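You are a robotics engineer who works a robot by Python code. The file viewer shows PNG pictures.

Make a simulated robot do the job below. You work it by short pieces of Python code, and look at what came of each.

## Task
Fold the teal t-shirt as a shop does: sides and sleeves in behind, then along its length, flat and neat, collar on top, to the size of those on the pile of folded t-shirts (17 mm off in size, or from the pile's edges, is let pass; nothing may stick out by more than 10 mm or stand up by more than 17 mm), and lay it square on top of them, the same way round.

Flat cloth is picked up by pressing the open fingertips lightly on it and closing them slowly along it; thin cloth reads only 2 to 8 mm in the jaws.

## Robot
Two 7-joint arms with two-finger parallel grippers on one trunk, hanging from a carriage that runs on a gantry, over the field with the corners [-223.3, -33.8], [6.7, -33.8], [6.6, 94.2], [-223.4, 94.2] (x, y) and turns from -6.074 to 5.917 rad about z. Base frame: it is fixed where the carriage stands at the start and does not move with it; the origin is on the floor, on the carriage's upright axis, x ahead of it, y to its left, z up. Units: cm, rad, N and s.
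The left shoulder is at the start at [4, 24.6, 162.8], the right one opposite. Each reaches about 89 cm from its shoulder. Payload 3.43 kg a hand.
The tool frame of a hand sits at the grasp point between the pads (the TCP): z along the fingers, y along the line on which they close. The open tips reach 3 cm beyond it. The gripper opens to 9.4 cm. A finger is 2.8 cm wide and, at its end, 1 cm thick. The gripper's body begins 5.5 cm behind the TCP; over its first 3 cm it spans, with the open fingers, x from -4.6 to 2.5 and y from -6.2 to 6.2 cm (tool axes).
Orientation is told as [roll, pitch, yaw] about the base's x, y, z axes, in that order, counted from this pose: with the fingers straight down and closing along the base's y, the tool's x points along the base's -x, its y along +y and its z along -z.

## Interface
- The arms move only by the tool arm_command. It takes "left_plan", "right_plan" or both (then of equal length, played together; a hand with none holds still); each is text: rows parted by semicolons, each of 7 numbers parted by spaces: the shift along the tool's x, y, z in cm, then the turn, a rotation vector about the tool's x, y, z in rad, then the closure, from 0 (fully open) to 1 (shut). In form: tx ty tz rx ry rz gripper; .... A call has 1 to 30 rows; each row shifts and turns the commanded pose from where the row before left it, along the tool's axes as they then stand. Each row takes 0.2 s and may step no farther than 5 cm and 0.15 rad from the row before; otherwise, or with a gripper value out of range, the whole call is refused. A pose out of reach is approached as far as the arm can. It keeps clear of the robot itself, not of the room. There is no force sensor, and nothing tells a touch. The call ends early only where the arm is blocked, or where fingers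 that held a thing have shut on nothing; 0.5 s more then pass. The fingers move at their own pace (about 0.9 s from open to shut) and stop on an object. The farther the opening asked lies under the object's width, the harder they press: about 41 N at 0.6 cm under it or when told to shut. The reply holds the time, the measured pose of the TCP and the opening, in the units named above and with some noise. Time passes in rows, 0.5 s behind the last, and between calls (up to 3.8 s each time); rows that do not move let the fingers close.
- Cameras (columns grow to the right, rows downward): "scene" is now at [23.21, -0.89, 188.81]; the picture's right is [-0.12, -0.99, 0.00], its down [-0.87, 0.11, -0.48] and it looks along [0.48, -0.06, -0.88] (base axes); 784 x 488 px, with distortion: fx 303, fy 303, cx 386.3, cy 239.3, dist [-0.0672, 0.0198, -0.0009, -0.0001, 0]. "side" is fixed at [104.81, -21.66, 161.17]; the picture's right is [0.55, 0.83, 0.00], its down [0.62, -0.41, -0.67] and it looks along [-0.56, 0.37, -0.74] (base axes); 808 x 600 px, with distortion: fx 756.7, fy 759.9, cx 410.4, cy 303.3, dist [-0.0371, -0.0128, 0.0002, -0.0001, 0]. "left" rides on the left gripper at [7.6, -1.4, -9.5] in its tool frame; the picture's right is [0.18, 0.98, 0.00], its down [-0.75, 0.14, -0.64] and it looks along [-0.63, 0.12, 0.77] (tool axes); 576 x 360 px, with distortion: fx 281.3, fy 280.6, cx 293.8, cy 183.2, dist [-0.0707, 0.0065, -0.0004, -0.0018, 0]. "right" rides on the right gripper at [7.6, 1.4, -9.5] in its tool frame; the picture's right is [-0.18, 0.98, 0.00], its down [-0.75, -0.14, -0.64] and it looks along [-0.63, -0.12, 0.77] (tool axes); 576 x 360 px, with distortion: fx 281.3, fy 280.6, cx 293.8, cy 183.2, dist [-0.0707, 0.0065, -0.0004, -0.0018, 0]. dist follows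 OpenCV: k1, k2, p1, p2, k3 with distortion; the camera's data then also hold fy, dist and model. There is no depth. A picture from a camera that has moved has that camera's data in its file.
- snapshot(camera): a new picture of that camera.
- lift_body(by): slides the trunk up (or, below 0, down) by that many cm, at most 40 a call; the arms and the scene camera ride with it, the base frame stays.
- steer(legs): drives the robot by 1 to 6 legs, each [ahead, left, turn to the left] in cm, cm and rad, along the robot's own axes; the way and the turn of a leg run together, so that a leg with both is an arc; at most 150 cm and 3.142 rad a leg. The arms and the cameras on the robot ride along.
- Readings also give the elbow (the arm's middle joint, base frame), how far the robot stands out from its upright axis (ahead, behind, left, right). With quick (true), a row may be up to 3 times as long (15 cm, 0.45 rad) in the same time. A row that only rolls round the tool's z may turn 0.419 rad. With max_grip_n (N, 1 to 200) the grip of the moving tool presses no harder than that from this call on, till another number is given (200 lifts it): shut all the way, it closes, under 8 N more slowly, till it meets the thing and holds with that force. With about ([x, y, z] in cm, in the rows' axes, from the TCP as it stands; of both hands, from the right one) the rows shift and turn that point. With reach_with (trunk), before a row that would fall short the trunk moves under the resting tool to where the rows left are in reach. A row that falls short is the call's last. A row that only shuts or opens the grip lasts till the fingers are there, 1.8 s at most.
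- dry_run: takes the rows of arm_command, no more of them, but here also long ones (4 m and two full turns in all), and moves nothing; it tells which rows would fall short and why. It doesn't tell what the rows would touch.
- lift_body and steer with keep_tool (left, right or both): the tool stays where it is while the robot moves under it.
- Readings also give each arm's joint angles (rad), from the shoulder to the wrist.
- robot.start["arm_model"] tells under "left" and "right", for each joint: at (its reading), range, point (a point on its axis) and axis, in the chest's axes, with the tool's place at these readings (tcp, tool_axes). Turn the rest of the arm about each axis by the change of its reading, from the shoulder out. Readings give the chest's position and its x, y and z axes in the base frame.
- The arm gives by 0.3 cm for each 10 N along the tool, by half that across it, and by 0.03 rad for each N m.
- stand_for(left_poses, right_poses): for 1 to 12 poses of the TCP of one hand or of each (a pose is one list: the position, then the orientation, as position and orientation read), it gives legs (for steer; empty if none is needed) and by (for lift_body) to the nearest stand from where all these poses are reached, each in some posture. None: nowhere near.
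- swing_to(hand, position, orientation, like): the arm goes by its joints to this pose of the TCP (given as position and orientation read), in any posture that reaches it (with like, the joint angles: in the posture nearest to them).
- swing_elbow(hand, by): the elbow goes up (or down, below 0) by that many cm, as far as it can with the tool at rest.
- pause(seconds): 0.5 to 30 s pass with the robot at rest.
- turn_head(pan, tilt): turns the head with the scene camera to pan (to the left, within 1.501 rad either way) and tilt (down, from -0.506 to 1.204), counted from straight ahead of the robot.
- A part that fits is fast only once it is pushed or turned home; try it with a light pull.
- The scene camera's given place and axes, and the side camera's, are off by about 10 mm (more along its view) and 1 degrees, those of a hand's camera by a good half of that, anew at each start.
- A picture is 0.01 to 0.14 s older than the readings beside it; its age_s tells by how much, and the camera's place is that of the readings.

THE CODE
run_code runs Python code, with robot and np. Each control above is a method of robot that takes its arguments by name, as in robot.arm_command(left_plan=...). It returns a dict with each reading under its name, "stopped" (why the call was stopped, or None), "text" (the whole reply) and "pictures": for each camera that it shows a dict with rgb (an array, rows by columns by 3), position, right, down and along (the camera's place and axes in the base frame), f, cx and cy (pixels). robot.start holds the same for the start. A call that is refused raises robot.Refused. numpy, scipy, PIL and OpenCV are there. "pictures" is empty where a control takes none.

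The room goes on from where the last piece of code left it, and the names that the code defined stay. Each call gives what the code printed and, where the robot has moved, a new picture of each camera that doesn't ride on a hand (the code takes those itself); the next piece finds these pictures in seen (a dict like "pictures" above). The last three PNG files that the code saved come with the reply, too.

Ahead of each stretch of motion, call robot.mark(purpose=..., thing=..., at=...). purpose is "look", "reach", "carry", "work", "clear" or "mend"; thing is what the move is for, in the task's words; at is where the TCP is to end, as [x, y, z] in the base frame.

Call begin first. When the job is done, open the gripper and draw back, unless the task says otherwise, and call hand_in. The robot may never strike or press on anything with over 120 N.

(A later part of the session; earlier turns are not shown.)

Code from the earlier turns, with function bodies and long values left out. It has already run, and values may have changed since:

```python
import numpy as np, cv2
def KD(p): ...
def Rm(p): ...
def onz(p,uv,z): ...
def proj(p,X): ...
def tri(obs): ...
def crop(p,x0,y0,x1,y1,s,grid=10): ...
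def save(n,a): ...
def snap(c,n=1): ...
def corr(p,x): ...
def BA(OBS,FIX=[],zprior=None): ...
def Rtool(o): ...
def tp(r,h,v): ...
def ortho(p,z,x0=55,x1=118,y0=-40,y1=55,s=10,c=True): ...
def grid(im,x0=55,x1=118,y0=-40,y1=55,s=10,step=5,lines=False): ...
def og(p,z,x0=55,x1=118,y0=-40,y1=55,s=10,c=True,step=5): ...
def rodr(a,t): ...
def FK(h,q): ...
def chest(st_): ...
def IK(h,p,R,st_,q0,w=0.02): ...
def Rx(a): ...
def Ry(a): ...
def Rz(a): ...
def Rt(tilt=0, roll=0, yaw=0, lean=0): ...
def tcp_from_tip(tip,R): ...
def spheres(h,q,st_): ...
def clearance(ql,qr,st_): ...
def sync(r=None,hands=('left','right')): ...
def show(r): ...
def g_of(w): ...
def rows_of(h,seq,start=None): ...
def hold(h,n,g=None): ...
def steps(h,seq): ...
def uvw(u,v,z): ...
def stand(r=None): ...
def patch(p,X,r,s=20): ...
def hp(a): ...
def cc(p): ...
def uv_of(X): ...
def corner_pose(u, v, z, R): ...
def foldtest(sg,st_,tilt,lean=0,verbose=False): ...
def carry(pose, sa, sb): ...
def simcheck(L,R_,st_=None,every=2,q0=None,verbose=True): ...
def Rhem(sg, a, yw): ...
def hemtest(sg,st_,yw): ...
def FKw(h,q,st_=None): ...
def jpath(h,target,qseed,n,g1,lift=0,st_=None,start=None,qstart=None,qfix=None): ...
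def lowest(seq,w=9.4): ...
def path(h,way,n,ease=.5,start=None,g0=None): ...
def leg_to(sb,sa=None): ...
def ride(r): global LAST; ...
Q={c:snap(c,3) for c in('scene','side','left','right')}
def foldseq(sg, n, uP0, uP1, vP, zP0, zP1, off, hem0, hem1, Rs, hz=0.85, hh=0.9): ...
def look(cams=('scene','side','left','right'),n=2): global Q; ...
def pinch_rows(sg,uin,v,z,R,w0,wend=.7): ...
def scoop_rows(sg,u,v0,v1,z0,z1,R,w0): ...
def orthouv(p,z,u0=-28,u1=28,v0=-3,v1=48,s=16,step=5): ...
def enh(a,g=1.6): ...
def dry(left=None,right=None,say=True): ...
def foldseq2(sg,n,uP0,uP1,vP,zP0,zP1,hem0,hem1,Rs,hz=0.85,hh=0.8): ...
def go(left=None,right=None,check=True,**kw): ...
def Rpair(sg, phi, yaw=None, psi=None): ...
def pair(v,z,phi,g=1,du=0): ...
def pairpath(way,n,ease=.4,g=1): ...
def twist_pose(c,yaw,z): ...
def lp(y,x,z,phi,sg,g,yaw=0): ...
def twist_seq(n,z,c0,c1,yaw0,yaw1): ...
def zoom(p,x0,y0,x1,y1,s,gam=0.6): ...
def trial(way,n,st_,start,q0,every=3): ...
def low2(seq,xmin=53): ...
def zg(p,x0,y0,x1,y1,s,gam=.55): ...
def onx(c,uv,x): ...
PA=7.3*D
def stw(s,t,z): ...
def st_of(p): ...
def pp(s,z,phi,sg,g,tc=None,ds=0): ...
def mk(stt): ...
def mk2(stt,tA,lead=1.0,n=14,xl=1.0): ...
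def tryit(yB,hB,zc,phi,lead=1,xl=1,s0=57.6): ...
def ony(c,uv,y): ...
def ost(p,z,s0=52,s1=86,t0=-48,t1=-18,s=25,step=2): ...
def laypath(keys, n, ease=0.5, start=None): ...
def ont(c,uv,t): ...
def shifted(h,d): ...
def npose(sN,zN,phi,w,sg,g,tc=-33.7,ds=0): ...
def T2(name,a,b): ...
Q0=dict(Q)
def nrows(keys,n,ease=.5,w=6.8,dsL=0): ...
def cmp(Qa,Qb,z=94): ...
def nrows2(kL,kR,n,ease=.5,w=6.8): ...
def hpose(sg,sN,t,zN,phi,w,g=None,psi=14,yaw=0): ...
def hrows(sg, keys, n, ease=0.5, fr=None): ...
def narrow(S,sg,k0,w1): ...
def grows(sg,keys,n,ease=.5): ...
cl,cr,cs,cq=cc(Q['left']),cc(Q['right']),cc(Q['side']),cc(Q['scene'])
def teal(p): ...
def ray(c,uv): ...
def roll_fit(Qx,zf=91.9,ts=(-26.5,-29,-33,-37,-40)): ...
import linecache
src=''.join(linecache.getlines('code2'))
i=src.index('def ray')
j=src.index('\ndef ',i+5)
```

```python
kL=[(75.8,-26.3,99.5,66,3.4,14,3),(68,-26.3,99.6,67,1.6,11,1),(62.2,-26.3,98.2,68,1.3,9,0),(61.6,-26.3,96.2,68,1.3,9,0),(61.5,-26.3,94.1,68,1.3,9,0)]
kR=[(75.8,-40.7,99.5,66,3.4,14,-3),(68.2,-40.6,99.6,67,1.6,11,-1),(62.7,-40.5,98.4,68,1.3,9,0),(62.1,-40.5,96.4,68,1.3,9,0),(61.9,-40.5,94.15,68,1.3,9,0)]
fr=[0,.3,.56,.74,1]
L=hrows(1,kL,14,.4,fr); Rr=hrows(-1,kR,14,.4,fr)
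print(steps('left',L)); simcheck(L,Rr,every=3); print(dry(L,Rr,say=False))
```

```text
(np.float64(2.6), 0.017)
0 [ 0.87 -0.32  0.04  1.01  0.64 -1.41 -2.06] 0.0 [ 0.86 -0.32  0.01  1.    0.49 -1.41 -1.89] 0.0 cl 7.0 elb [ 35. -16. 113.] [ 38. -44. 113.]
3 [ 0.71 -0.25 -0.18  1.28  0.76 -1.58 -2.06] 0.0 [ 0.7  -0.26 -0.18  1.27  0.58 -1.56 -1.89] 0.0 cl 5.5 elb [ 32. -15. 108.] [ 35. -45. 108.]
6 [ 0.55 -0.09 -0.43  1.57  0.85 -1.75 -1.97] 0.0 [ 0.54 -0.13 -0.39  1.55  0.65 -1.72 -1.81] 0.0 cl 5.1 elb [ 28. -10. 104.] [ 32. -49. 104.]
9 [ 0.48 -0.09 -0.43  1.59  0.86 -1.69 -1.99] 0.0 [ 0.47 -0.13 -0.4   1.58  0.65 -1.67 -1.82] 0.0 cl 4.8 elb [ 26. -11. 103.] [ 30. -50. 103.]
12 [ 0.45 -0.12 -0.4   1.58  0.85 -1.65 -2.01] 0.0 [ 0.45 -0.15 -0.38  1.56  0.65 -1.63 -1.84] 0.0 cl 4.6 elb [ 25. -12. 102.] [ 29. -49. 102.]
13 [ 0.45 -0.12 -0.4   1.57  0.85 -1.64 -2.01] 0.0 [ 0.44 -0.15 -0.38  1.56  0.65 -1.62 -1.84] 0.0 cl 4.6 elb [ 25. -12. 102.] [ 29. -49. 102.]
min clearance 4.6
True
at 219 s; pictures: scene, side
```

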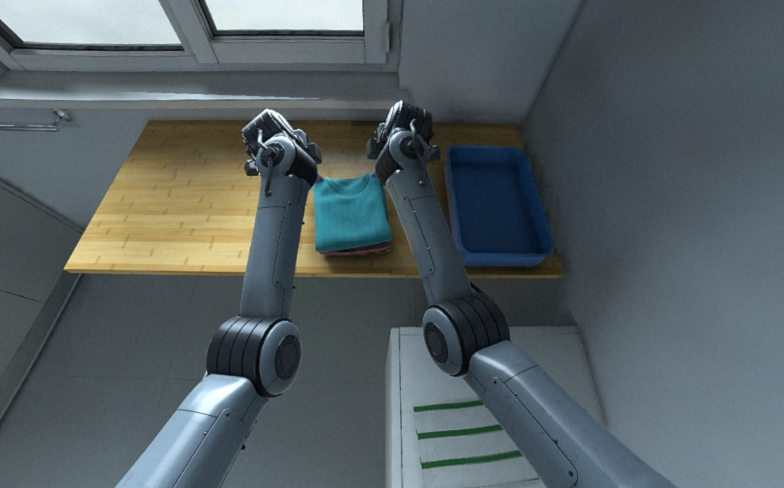

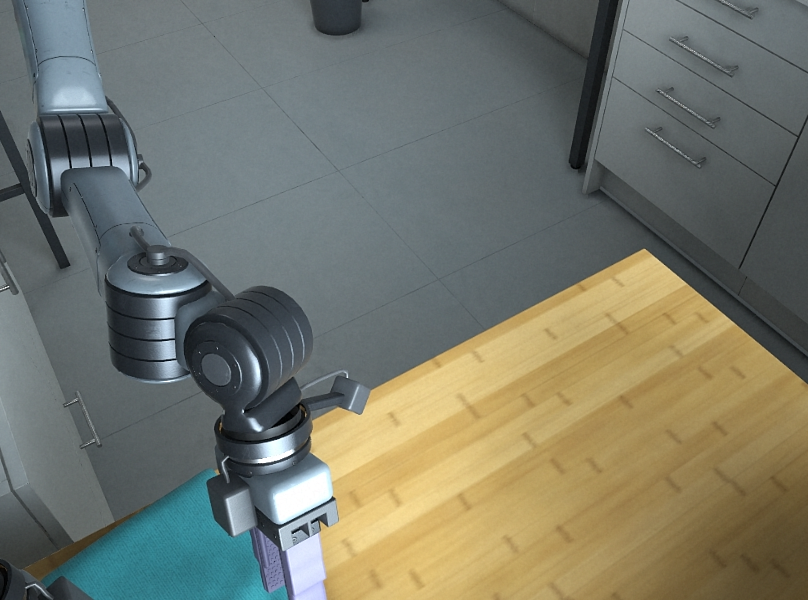

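```python
kL=[(75.8,-26.3,99.5,66,3.4,14,3),(68,-26.3,99.6,67,1.6,11,1),(62.6,-26.3,98.8,68,1.3,9,0),(61.6,-26.3,97.6,68,1.3,9,0)]
kR=[(75.8,-40.7,99.5,66,3.4,14,-3),(68.2,-40.6,99.6,67,1.6,11,-1),(63.0,-40.5,98.9,68,1.3,9,0),(62.1,-40.5,97.7,68,1.3,9,0)]
fr=[0,.47,.85,1]
L=hrows(1,kL,9,.5,fr); Rr=hrows(-1,kR,9,.5,fr)
robot.mark(purpose='work',thing='fold of the teal t-shirt (press flat)',at=[float(v) for v in hpose(1,61.5,-26.3,94.1,68,1.3,psi=9)[0]])
go(L,Rr)
look(n=3); Q8=dict(Q)
```

```text
t 221.7 stopped None base [6.25, -33.6, 0.116] chest [6.33, -33.42, 131.06]
  left [63.93, -17.97, 100.63] [0.393, -0.15, -1.501] w 1.33 q [0.52, -0.066, -0.471, 1.602, 0.932, -1.747, -2.004] elb [26.8, -9.9, 103.2]
  right [66.27, -32.84, 100.76] [-0.389, -0.15, 1.761] w 1.38 q [0.511, -0.115, -0.433, 1.585, 0.749, -1.717, -1.878] elb [31.4, -50.0, 103.2]
  err left [ 0.05 -0.11  0.04] 0.007
  err right [-0.03 -0.03  0.07] 0.006
at 222 s; pictures: scene, side, a.png
```

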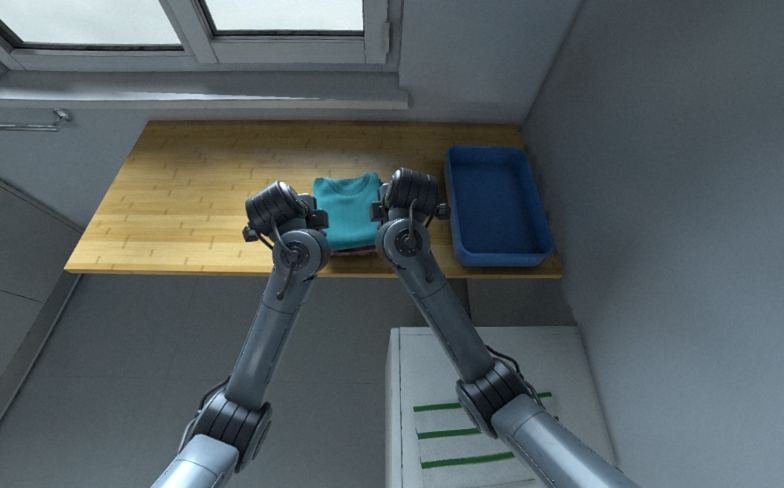

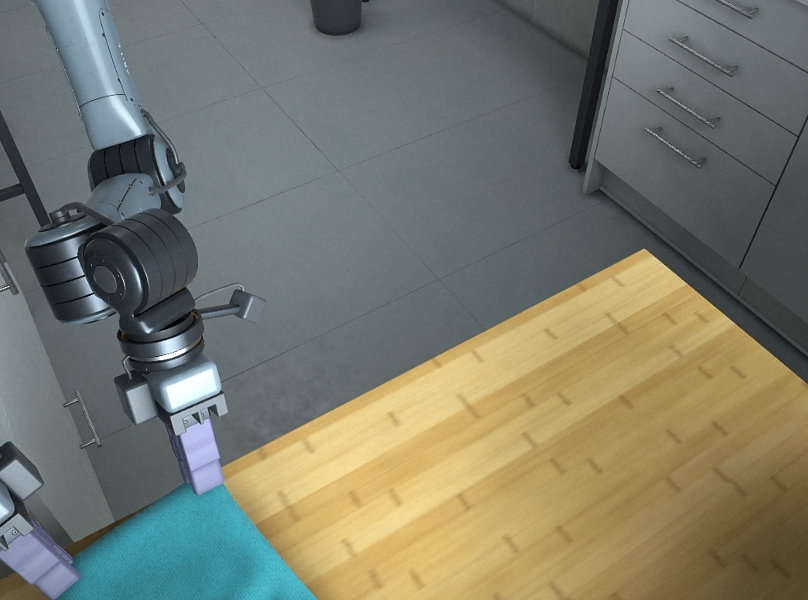

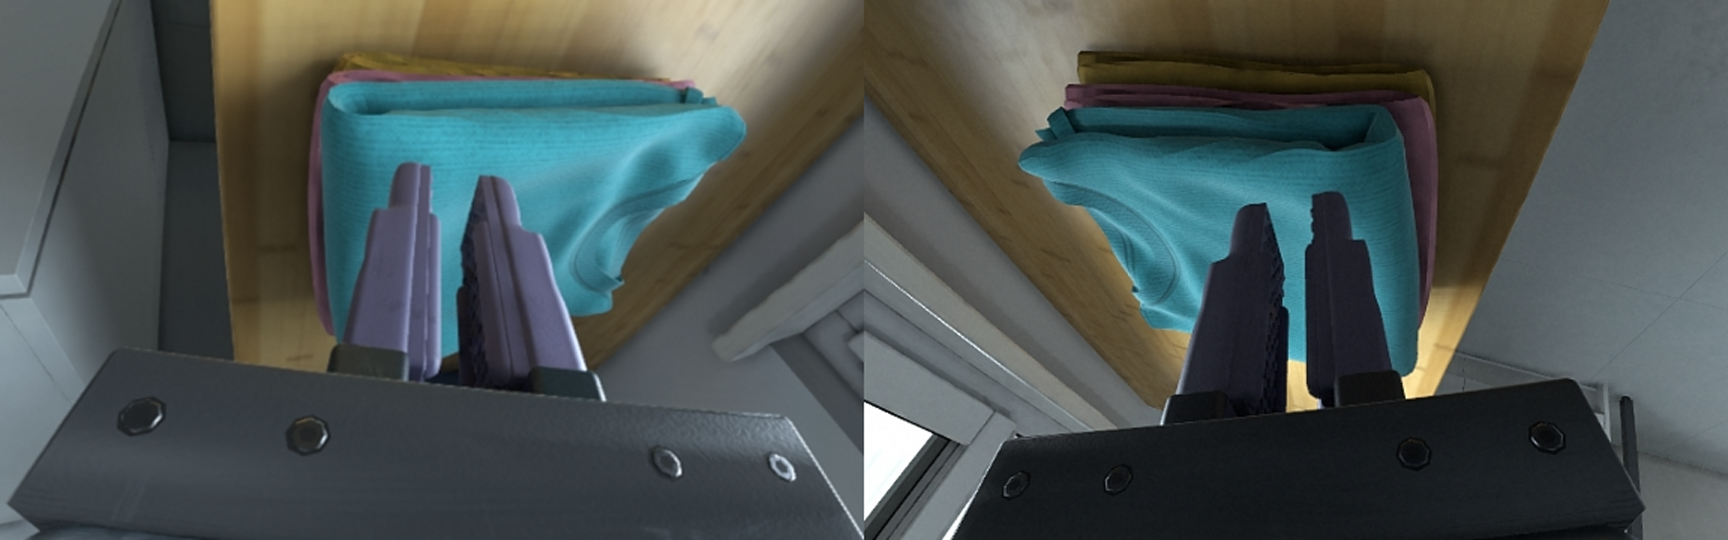

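```python
L=hrows(1,[(61.6,-26.3,97.6,68,1.3,9,0),(61.45,-26.2,95.6,68,1.3,9,0),(61.3,-26.2,94.15,68,1.3,9,0)],6,.6)
Rr=hrows(-1,[(62.1,-40.5,97.7,68,1.3,9,0),(61.95,-40.6,95.7,68,1.3,9,0),(61.7,-40.65,94.2,68,1.3,9,0)],6,.6)
go(L,Rr)
look(n=3); Q9=dict(Q)
```

```text
t 223.4 stopped None base [6.25, -33.6, 0.116] chest [6.32, -33.43, 131.06]
  left [63.63, -17.89, 97.17] [0.391, -0.15, -1.501] w 1.33 q [0.449, -0.124, -0.403, 1.574, 0.904, -1.642, -2.051] elb [24.9, -11.8, 102.1]
  right [65.89, -33.06, 97.24] [-0.389, -0.15, 1.761] w 1.35 q [0.443, -0.152, -0.384, 1.562, 0.723, -1.625, -1.908] elb [29.2, -49.1, 102.2]
  err left [ 0.06 -0.09  0.03] 0.006
  err right [-0.03 -0.05  0.05] 0.006
at 223 s; pictures: scene, side, a.png
```

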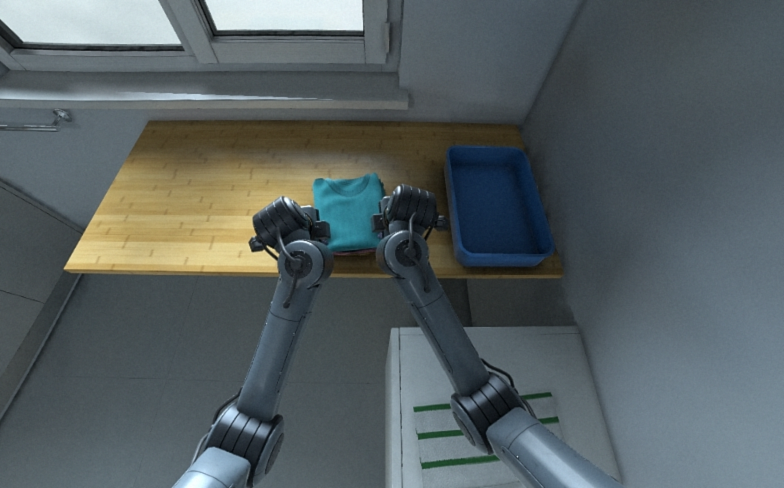

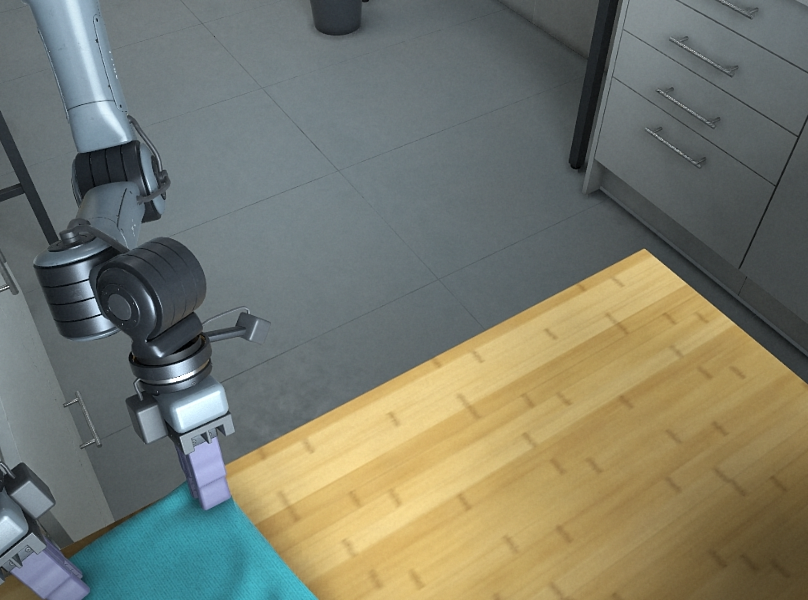

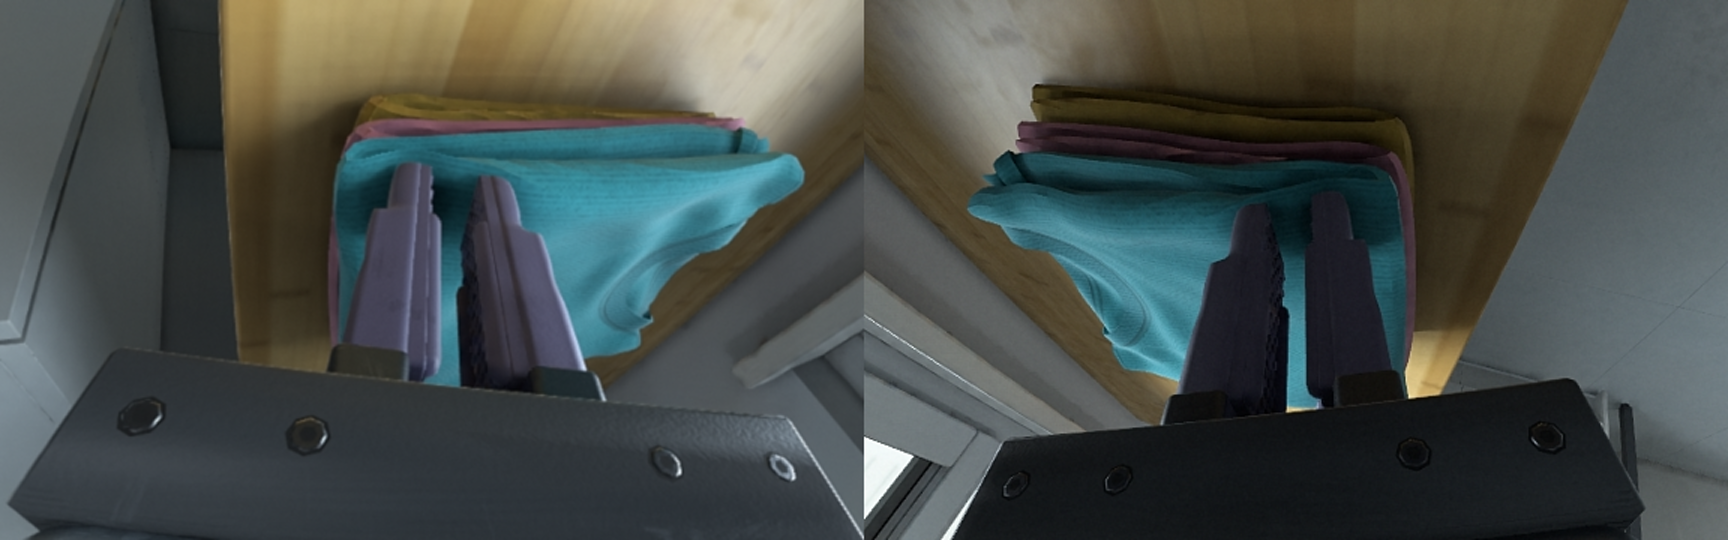

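```python
L=hrows(1,[(61.3,-26.2,94.15,68,1.3,9,0),(61.2,-26.2,93.55,68,1.3,9,0)],3,.3); Rr=hrows(-1,[(61.7,-40.65,94.2,68,1.3,9,0),(61.6,-40.65,93.6,68,1.3,9,0)],3,.3)
go(L,Rr)
L=hrows(1,[(61.2,-26.2,93.55,68,1.3,9,0),(61.6,-26.3,97.6,68,1.3,9,0)],5,.6); Rr=hrows(-1,[(61.6,-40.65,93.6,68,1.3,9,0),(62.1,-40.5,97.7,68,1.3,9,0)],5,.6)
go(L,Rr)
look(n=3); Q10=dict(Q)
save('b.png',np.vstack([np.hstack([zg(q['left'],190,20,510,150,2.6,gam=.8),zg(q['right'],90,20,410,150,2.6,gam=.6)]) for q in(Q8,Q10)]))
for nm,Qx in(('before',Q8),('after',Q10)):
    print(nm,[(o[0],float(o[1]),float(o[2])) for o in roll_fit(Qx,ts=(-29.5,-31,-33,-35,-37))])
```

```text
t 224.2 stopped None base [6.25, -33.6, 0.116] chest [6.38, -33.42, 131.08]
  left [63.56, -17.93, 96.89] [0.393, -0.152, -1.501] w 1.3 q [0.438, -0.129, -0.398, 1.578, 0.901, -1.632, -2.054] elb [24.7, -12.0, 102.0]
  right [65.87, -33.04, 96.94] [-0.391, -0.15, 1.761] w 1.35 q [0.435, -0.155, -0.38, 1.562, 0.719, -1.614, -1.909] elb [29.0, -49.1, 102.1]
  err left [ 0.09 -0.12  0.35] 0.008
  err right [ 0.05 -0.02  0.35] 0.006
t 226.1 stopped None base [6.25, -33.6, 0.116] chest [6.3, -33.43, 131.06]
  left [63.89, -17.97, 100.59] [0.391, -0.15, -1.501] w 1.33 q [0.513, -0.07, -0.463, 1.607, 0.897, -1.744, -1.979] elb [26.6, -9.9, 103.1]
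  right [66.3, -32.85, 100.77] [-0.389, -0.15, 1.761] w 1.38 q [0.508, -0.117, -0.422, 1.587, 0.717, -1.716, -1.854] elb [31.3, -49.9, 103.2]
  err left [ 0.01 -0.11 -0.  ] 0.006
  err right [ 0.   -0.04  0.08] 0.006
before [(-29.5, 59.06, 95.73), (-31, 59.03, 95.66), (-33, 59.04, 95.73), (-35, 59.08, 95.69), (-37, 59.3, 96.12)]
after [(-29.5, 58.86, 95.82), (-31, 58.74, 95.49), (-33, 58.8, 95.4), (-35, 58.81, 95.43), (-37, 58.83, 95.53)]
at 226 s; pictures: scene, side, a.png, b.png
```

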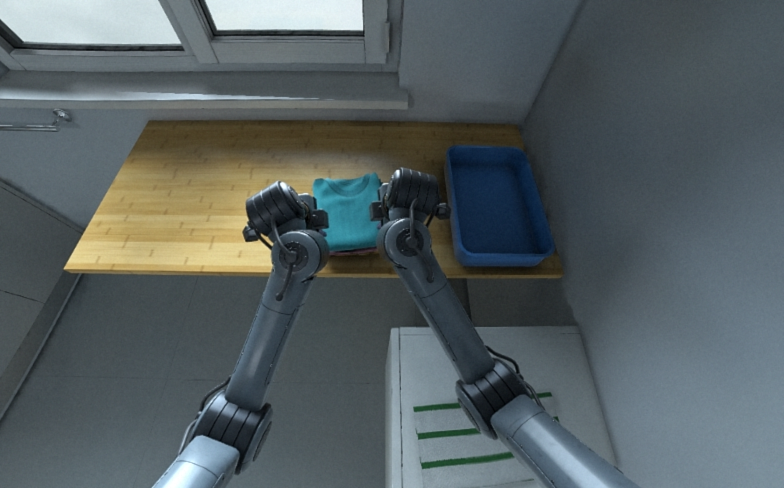

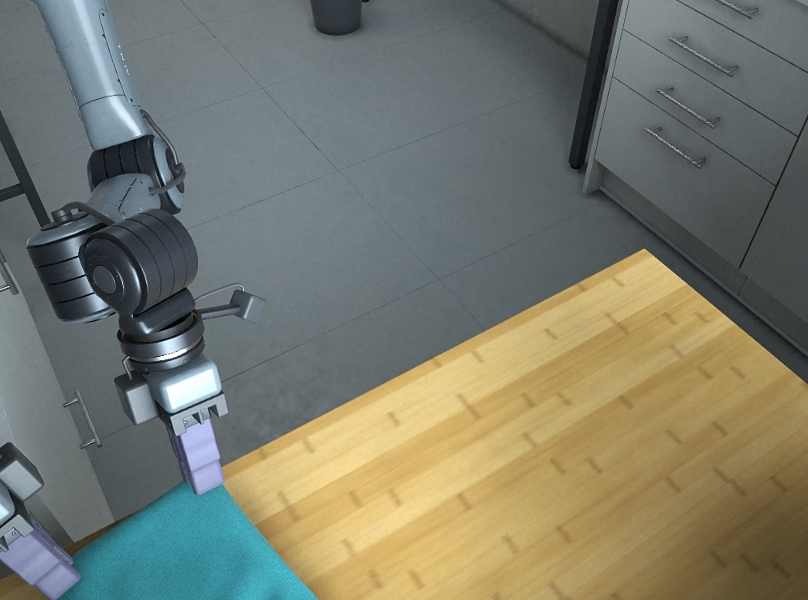

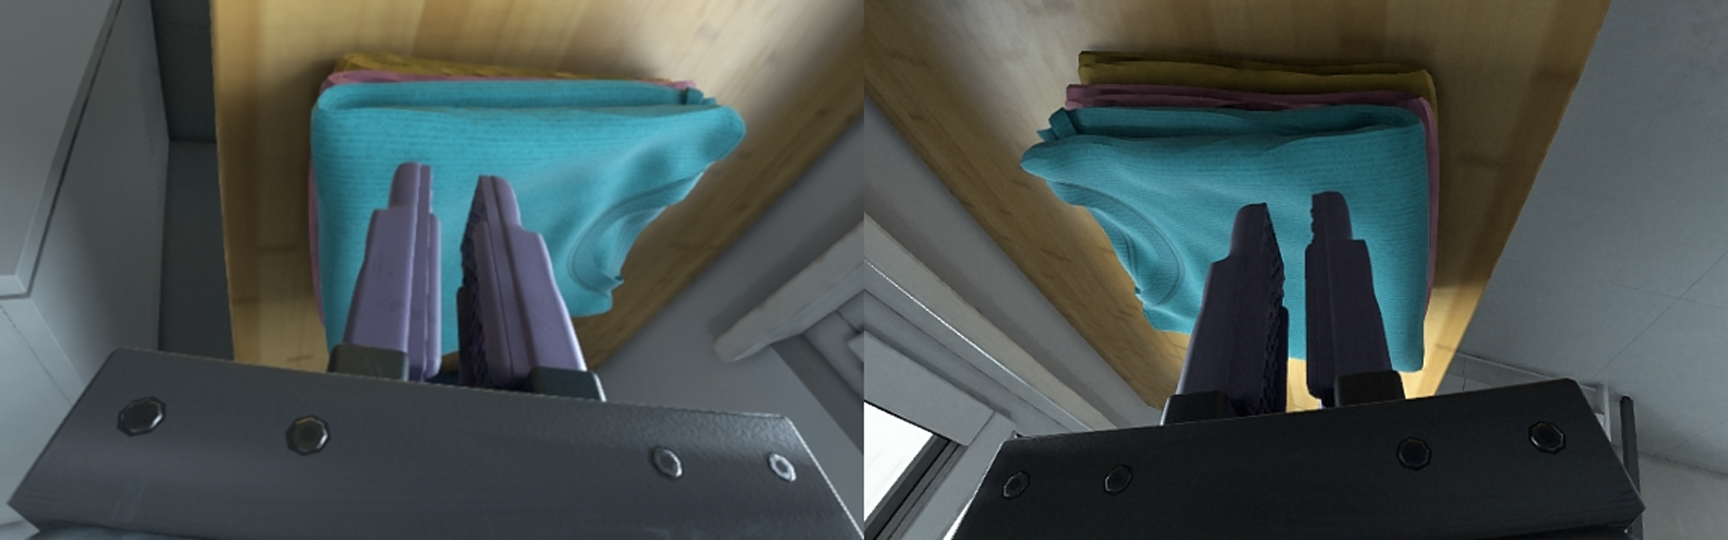

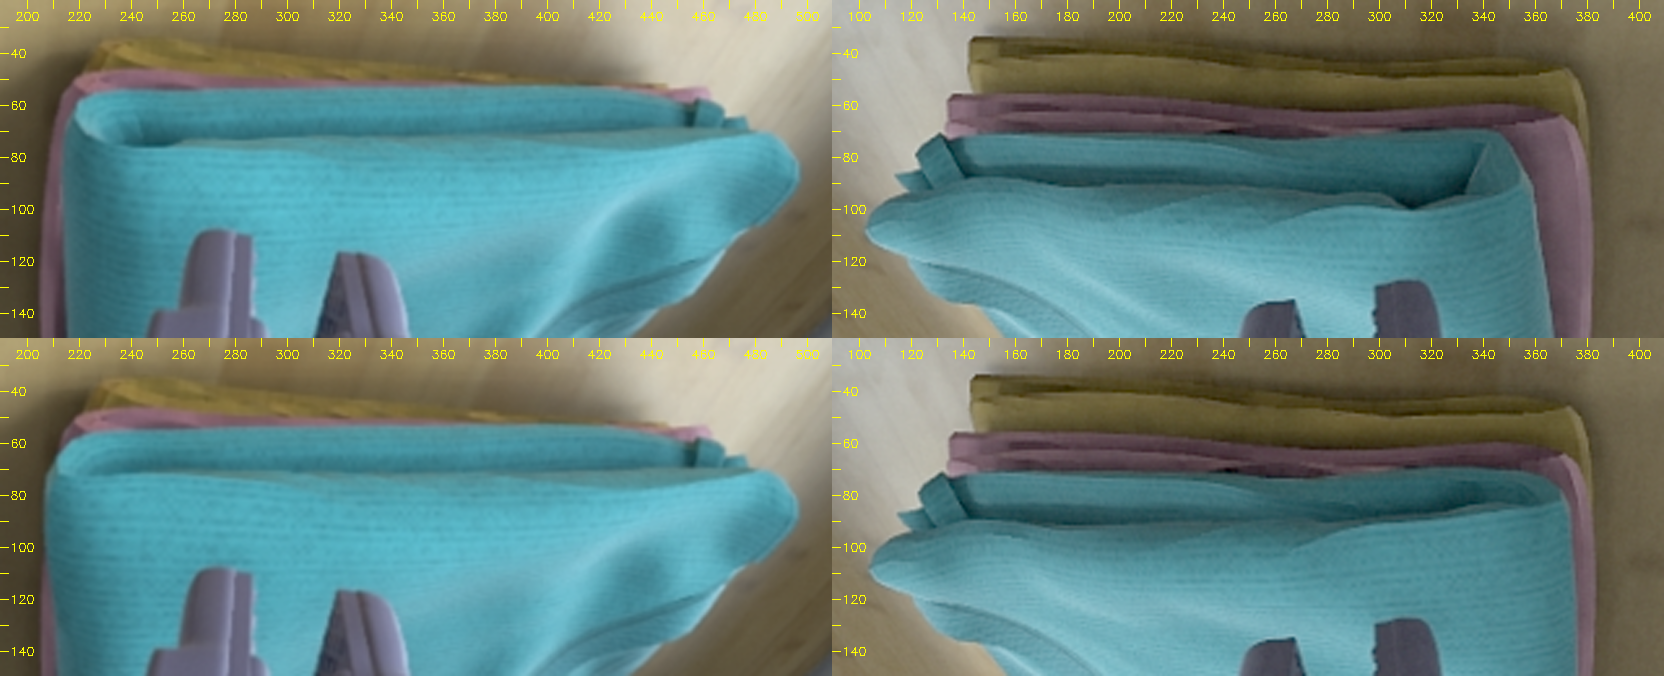

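```python
kL=[(61.6,-26.3,97.6,68,1.3,9,0),(65.6,-26.1,98.2,84,3.3,8,0)]
kR=[(62.1,-40.5,97.7,68,1.3,9,0),(65.8,-40.5,98.2,84,3.3,8,0)]
L=hrows(1,kL,7,.6); Rr=hrows(-1,kR,7,.6)
L2=hrows(1,[kL[-1],(65.6,-26.1,96,89,3.3,8,0),(65.6,-26.1,93.5,89.5,3.3,8,0)],6,.5); R2=hrows(-1,[kR[-1],(65.8,-40.5,96,89,3.3,8,0),(65.8,-40.5,93.5,89.5,3.3,8,0)],6,.5)
simcheck(L+L2,Rr+R2,every=2); print(dry(L+L2,Rr+R2,say=False))
```

```text
0 [ 0.54 -0.07 -0.46  1.58  0.89 -1.76 -1.98] 0.0 [ 0.53 -0.12 -0.42  1.56  0.71 -1.73 -1.85] 0.0 cl 4.5 elb [ 27. -10. 104.] [ 32. -50. 104.]
2 [ 0.63 -0.1  -0.41  1.44  0.86 -1.82 -1.97] 0.0 [ 0.62 -0.15 -0.38  1.42  0.69 -1.78 -1.85] 0.0 cl 4.3 elb [ 30. -11. 106.] [ 34. -49. 106.]
4 [ 0.76 -0.15 -0.34  1.21  0.8  -1.86 -1.97] 0.0 [ 0.75 -0.2  -0.31  1.2   0.65 -1.82 -1.84] 0.0 cl 4.1 elb [ 33. -12. 109.] [ 37. -47. 109.]
6 [ 0.82 -0.18 -0.3   1.1   0.77 -1.86 -1.97] 0.0 [ 0.82 -0.22 -0.26  1.08  0.62 -1.82 -1.84] 0.0 cl 4.1 elb [ 34. -12. 111.] [ 38. -46. 111.]
8 [ 0.85 -0.2  -0.26  1.    0.75 -1.85 -1.97] 0.0 [ 0.86 -0.24 -0.23  0.98  0.6  -1.82 -1.84] 0.0 cl 4.1 elb [ 35. -13. 112.] [ 39. -46. 112.]
10 [ 0.86 -0.22 -0.21  0.92  0.73 -1.8  -1.97] 0.0 [ 0.87 -0.25 -0.18  0.89  0.58 -1.77 -1.84] 0.0 cl 4.1 elb [ 35. -13. 112.] [ 39. -45. 112.]
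12 [ 0.85 -0.23 -0.19  0.89  0.72 -1.76 -1.97] 0.0 [ 0.86 -0.26 -0.16  0.86  0.57 -1.73 -1.84] 0.0 cl 4.1 elb [ 35. -13. 112.] [ 39. -45. 112.]
min clearance 4.1
True
at 226 s; pictures: scene, side
```

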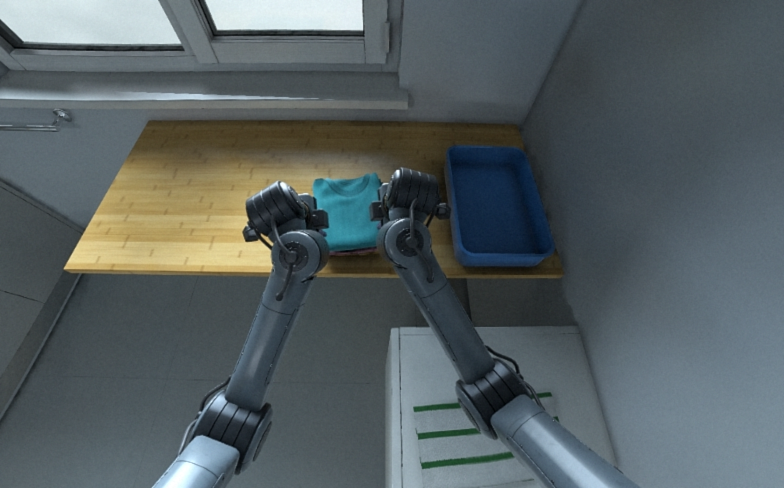

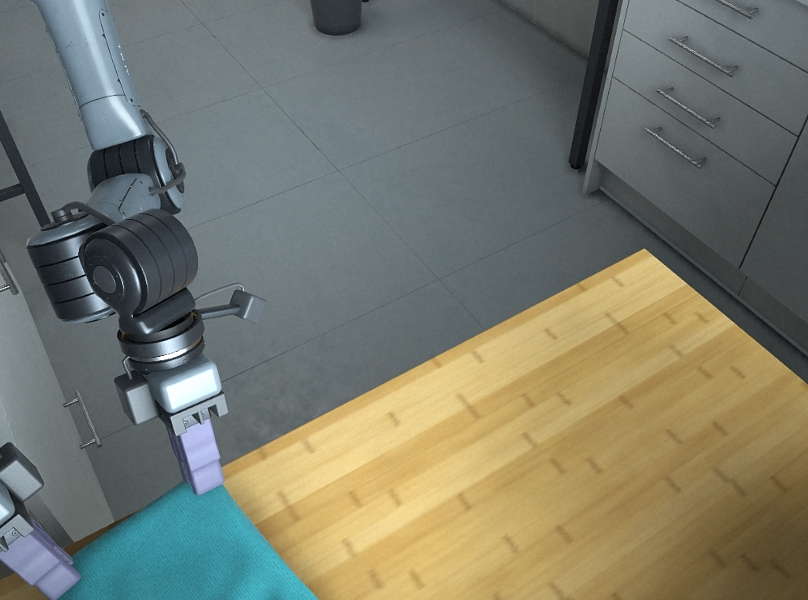

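```python
look(n=6); QA=dict(Q)
robot.mark(purpose='work',thing='side edges of the teal t-shirt (press flat)',at=[float(v) for v in L2[-1][0]])
go(L,Rr)
look(n=6); QB=dict(Q)
def hmap(pairs,s0=58,s1=82,t0=-44,t1=-23,res=10,zs=np.arange(92.8,97.01,.06),sig=7):
    S_,T_=np.meshgrid(s1-(np.arange(int((s1-s0)*res))+.5)/res,t1-(np.arange(int((t1-t0)*res))+.5)/res,indexing='ij')
    X=np.cos(PA)*S_-np.sin(PA)*T_; Y=np.sin(PA)*S_+np.cos(PA)*T_; sc=[]
    pre={id(p):(cc(p),p['rgb'][...,1:].astype(np.float32).mean(2),cv2.erode(teal(p).astype(np.uint8),np.ones((5,5))).astype(np.float32)) for pr in pairs for p in pr}
    G=lambda a,s: cv2.GaussianBlur(a,(0,0),s)
    for z in zs:
        P=np.stack([X,Y,np.full_like(X,z)],-1).reshape(-1,3); W={}
        for k,(c,g,m) in pre.items():
            uv=np.array(proj(c,P)).reshape(X.shape+(2,)).astype(np.float32)
            a=np.log(cv2.remap(g,uv[...,0],uv[...,1],cv2.INTER_LINEAR)+3); mm=(cv2.remap(m,uv[...,0],uv[...,1],cv2.INTER_LINEAR)>.99).astype(np.float32)
            W[k]=((G(a*mm,.7)/(G(mm,.7)+1e-6)-G(a*mm,3)/(G(mm,3)+1e-6))*mm,mm)
        num=0;den=0
        for a,b in pairs:
            (A,ma),(B,mb)=W[id(a)],W[id(b)]; m=ma*mb; w=G(m,sig)
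            ncc=G(A*B*m,sig)/np.sqrt(G(A*A*m,sig)*G(B*B*m,sig)+1e-12); w=w*(w>.35)
            num=num+ncc*w; den=den+w
        sc.append(num/(den+.15))
    sc=np.array(sc); return S_,T_,zs[sc.argmax(0)],sc.max(0)
def showh(H,thr=.3):
    S_,T_,Z,C=H; print('   t:',' '.join('%5.1f'%t for t in T_[0,15:-10:15]))
    for i in range(15,S_.shape[0]-5,15): print('%5.1f'%S_[i,0],' '.join('%5.1f'%z if c>thr else '    .' for z,c in zip(Z[i,15:-10:15],C[i,15:-10:15])))
    v=Z[C>thr]; print('percentiles 5,50,95',np.percentile(v,[5,50,95]).round(2))
H=hmap([(QA['left'],QB['left']),(QA['right'],QB['right'])]); showh(H)
```

```text
t 228.0 stopped None base [6.25, -33.6, 0.116] chest [6.31, -33.42, 131.06]
  left [69.66, -17.09, 101.36] [0.108, -0.143, -1.461] w 3.2 q [0.817, -0.178, -0.293, 1.105, 0.757, -1.855, -1.96] elb [34.2, -12.2, 110.5]
  right [71.77, -32.06, 101.36] [-0.105, -0.143, 1.714] w 3.17 q [0.82, -0.22, -0.257, 1.082, 0.609, -1.824, -1.833] elb [38.2, -46.1, 110.8]
  err left [ 0.01 -0.12  0.03] 0.005
  err right [-0.02 -0.    0.03] 0.004
   t: -24.6 -26.1 -27.6 -29.1 -30.6 -32.0 -33.5 -35.0 -36.5 -38.0 -39.5 -41.0 -42.5
 80.5     .     .  93.9     .     .     .     .     .     .     .  94.5     .     .
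 79.0     .  95.4  95.0     .     .  94.3  93.9  94.1  94.4  94.9  95.0  95.3     .
 77.5  95.3  95.2  95.3  95.3  95.0  94.1  93.8  94.1  94.5  94.8  95.0  95.3     .
 76.0  95.3  95.1  95.2  95.1  94.7     .     .  94.2  94.5  94.6  94.8  93.9     .
 74.5  95.8  95.3  94.8  94.8  94.7     .     .  94.1  94.4  94.5  94.8  94.4  94.0
 73.0  94.0  95.3  94.8  94.6     .     .     .     .     .  94.7  95.0  94.5  94.5
 71.5  94.7  94.4     .     .     .     .     .     .     .     .  93.4  93.8  94.4
 70.0  94.8  95.5  95.6  94.6  95.4     .     .  94.6  94.8  94.9  95.1  93.9  94.5
 68.5  95.0  95.6  95.6  94.7  94.5     .     .     .  94.8  94.9  95.2  93.9  94.5
 67.0  94.7  95.6  95.4     .     .     .     .     .     .  94.5  95.4  94.6  94.2
 65.5  94.7  93.6     .     .     .     .     .     .     .     .  95.5  95.5  95.3
 64.0  94.7  93.8  95.4     .     .     .     .     .     .  95.3  95.5  95.4  95.3
 62.5  94.8  94.0  95.4     .     .     .     .     .     .     .  95.3  94.3  94.7
 61.0  94.2  94.2  95.1  94.6  94.1  94.1  94.8  95.0  95.1  95.1  95.1  93.8  94.7
 59.5  94.0  94.3  94.7  94.7  94.5  94.2  94.2  94.1  94.4  94.4  94.6  94.4     .
percentiles 5,50,95 [93.82 94.72 95.62]
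at 228 s; pictures: scene, side, a.png
```

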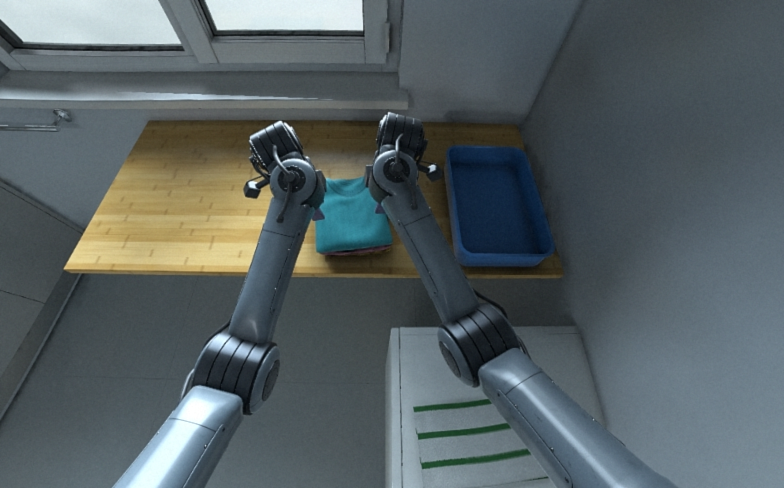

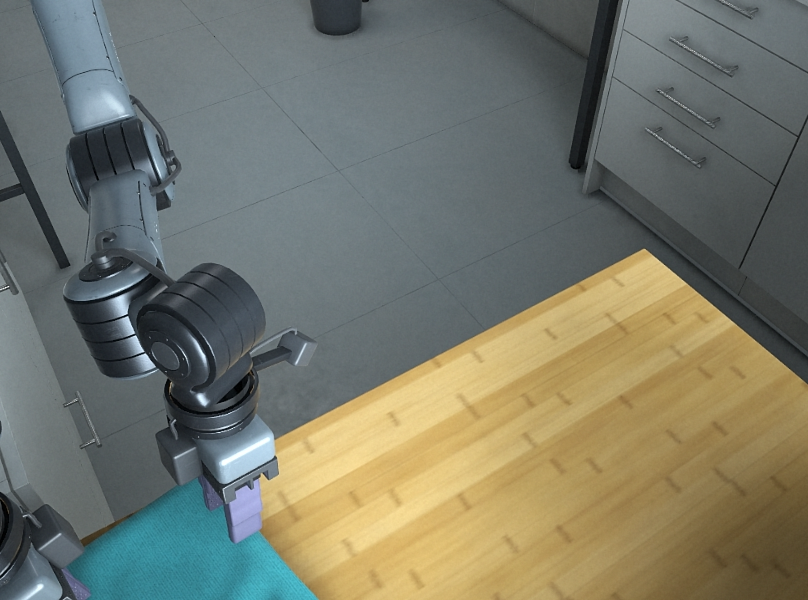

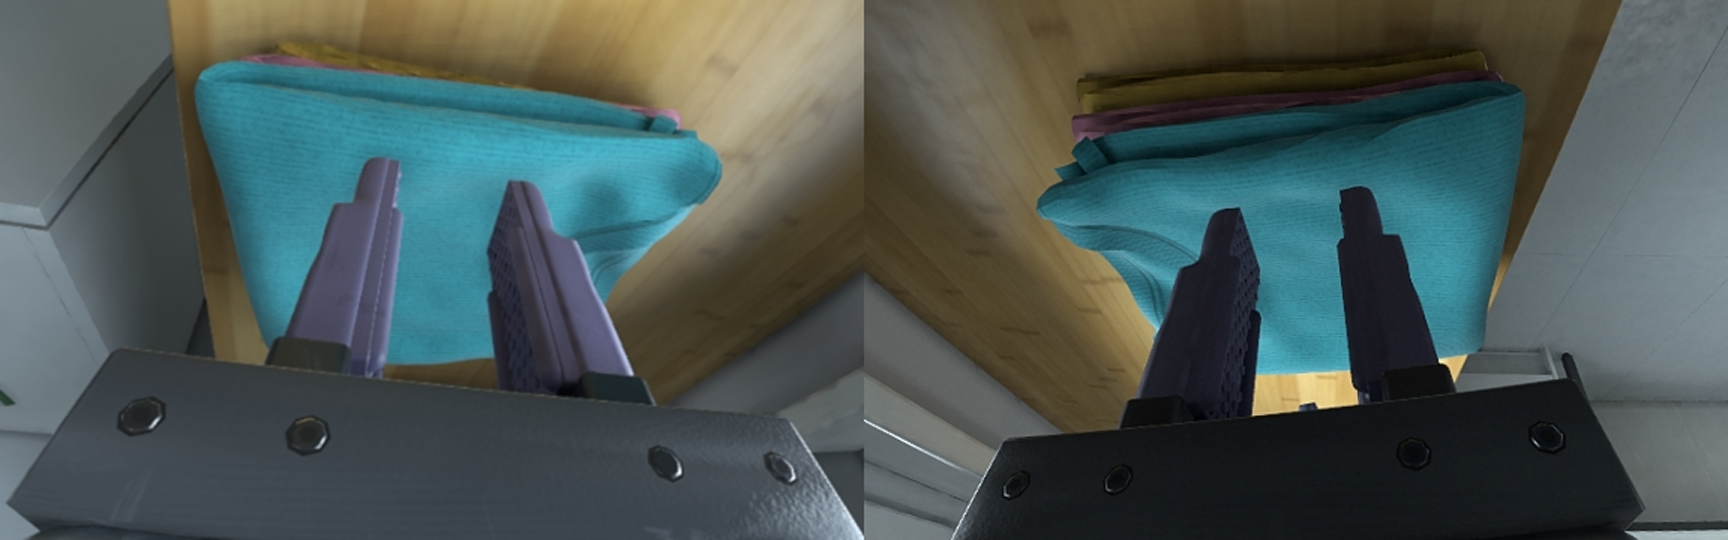

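```python
L2=hrows(1,[kL[-1],(65.6,-26.1,96,89,3.3,8,0),(65.6,-26.1,93.5,89.5,3.3,8,0)],7,.6); R2=hrows(-1,[kR[-1],(65.8,-40.5,96,89,3.3,8,0),(65.8,-40.5,93.5,89.5,3.3,8,0)],7,.6)
go(L2,R2)
look(n=2)
```

```text
t 229.8 stopped None base [6.24, -33.6, 0.116] chest [6.34, -33.42, 131.06]
  left [70.08, -17.06, 96.75] [0.014, -0.141, -1.449] w 3.17 q [0.864, -0.234, -0.192, 0.878, 0.757, -1.759, -2.011] elb [35.1, -13.6, 112.1]
  right [72.13, -31.94, 96.73] [-0.007, -0.143, 1.7] w 3.17 q [0.862, -0.262, -0.157, 0.873, 0.548, -1.738, -1.82] elb [38.7, -45.0, 112.2]
  err left [ 0.14 -0.13  0.26] 0.006
  err right [0.05 0.08 0.24] 0.004
at 230 s; pictures: scene, side, a.png
```

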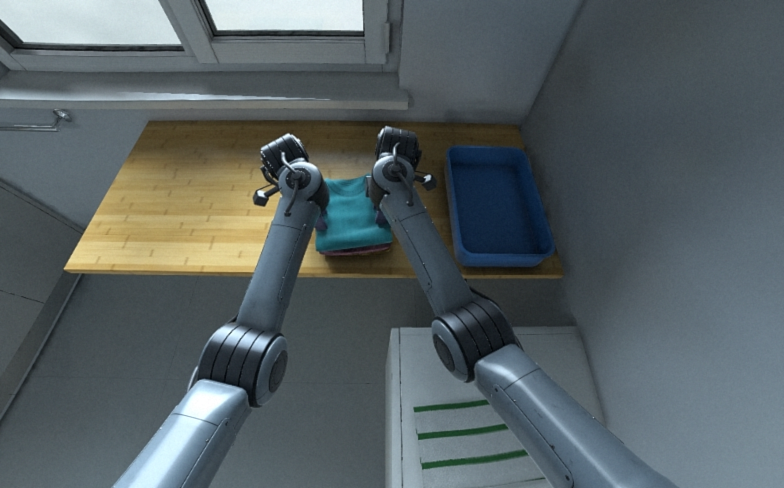

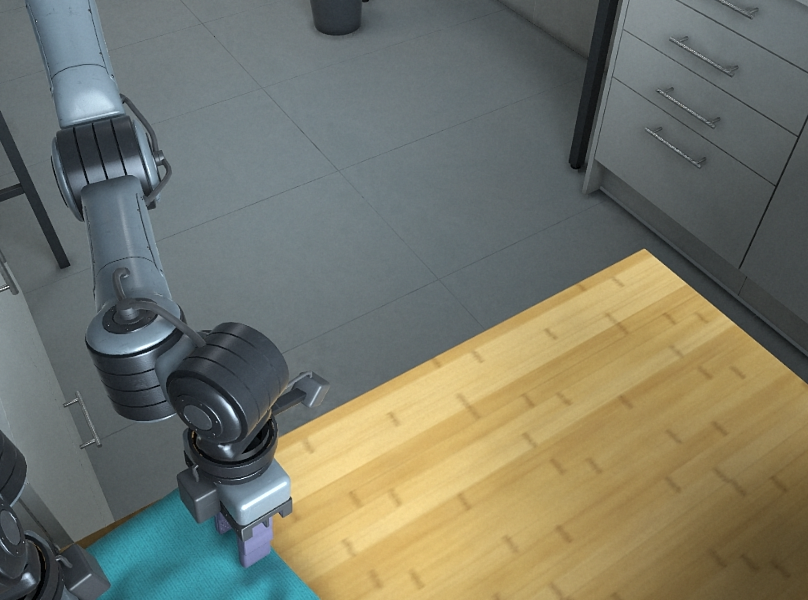

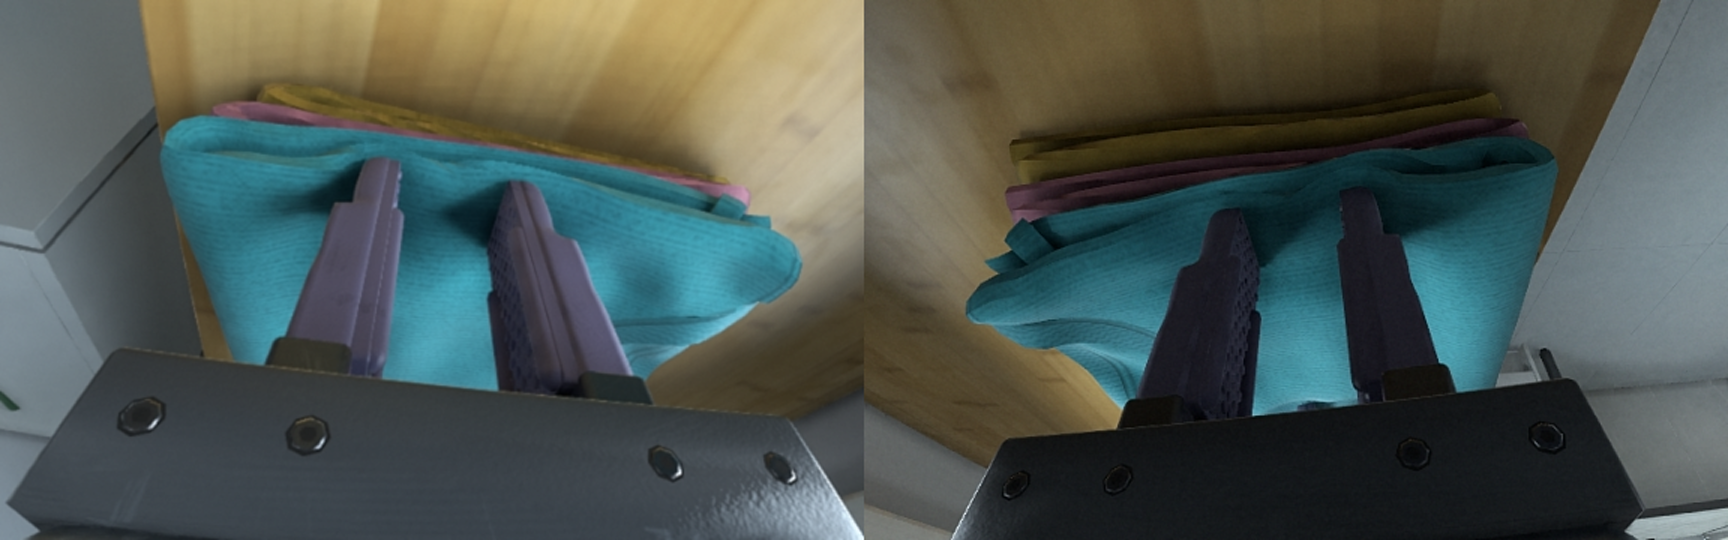

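```python
a=(65.6,-26.1,93.5,89.5,3.3,8,0); b=(65.8,-40.5,93.5,89.5,3.3,8,0)
a1=(67,-26.1,98.3,84,3.3,8,0); b1=(67.2,-40.5,98.3,84,3.3,8,0)
go(hrows(1,[a,(65.7,-26.1,96.3,88,3.3,8,0),a1],6,.5),hrows(-1,[b,(65.9,-40.5,96.3,88,3.3,8,0),b1],6,.5),quiet=True)
look(n=6); QA=dict(Q)
a2=(73.0,-26.1,98.0,80,1.4,8,0); b2=(73.0,-40.4,98.0,80,1.4,8,0)
L=hrows(1,[a1,a2],5,.6); Rr=hrows(-1,[b1,b2],5,.6); simcheck(L,Rr,every=4)
go(L,Rr,quiet=True)
look(n=6); QB=dict(Q)
H=hmap([(QA['left'],QB['left']),(QA['right'],QB['right'])]); showh(H)
```

```text
err left [ 0.05 -0.11 -0.07] 0.007
  err right [-0.    0.05 -0.06] 0.002
0 [ 0.88 -0.21 -0.24  0.98  0.76 -1.79 -2.  ] 0.0 [ 0.89 -0.25 -0.21  0.96  0.62 -1.76 -1.87] 0.0 cl 3.7 elb [ 35. -13. 112.] [ 39. -45. 113.]
4 [ 1.   -0.27 -0.06  0.75  0.64 -1.57 -1.96] 0.0 [ 1.01 -0.29 -0.06  0.72  0.52 -1.55 -1.84] 0.0 cl 4.4 elb [ 37. -14. 116.] [ 41. -44. 116.]
min clearance 3.7
  err left [ 0.02 -0.17 -0.02] 0.004
  err right [-0.03  0.02 -0.03] 0.005
   t: -24.6 -26.1 -27.6 -29.1 -30.6 -32.0 -33.5 -35.0 -36.5 -38.0 -39.5 -41.0 -42.5
 80.5     .     .     .     .     .     .     .     .  92.9  94.1  94.4     .     .
 79.0     .  95.2  95.0  94.7     .     .     .     .  93.3  94.4  95.1  95.4     .
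 77.5  95.6  95.4  95.1     .     .     .     .     .     .  94.2  95.0  96.0     .
 76.0  93.8  93.6  94.8  93.2     .     .     .     .  94.2  94.4  94.9  93.9  94.2
 74.5  93.8  93.4  94.7  94.8     .     .     .     .     .  94.6  94.7  94.2  94.4
 73.0  94.9  95.0  94.3     .     .     .     .     .     .  93.8  92.9  94.5  95.1
 71.5  95.0  95.1  94.9  94.8  94.5  94.7  95.3  95.8  94.7  94.8  94.8  94.6  94.8
 70.0  94.8  95.3  94.8  94.7  94.6  94.4  94.4  94.5  94.7  94.8  95.0  94.8  95.3
 68.5  94.8  92.9  94.8  94.8  94.5  94.4  94.4  94.5  94.7  94.9  95.0  94.9  95.1
 67.0  94.8  92.8  95.0     .     .     .     .     .     .  93.9  94.9  94.7  94.9
 65.5  94.9  95.2  95.0     .     .     .     .     .  94.7  94.8  94.8  95.0  94.7
 64.0  95.0  95.1  95.1  95.0  94.8  94.7  94.7  94.7  94.8  94.8  95.0  95.2  96.5
 62.5  95.1  95.4  95.1  95.0  95.0  94.8  94.8  94.8  95.1  95.1  95.3  95.2  95.4
 61.0  94.5  95.1  95.1  95.2  95.2  95.1  95.0  95.0  95.1  95.1  95.2  95.0  95.1
 59.5  94.2  94.7  94.8  95.0  95.0  94.8  94.8  94.7  94.6  94.5  94.4  94.7     .
percentiles 5,50,95 [93.4  94.84 96.1 ]
at 233 s; pictures: scene, side, a.png
```

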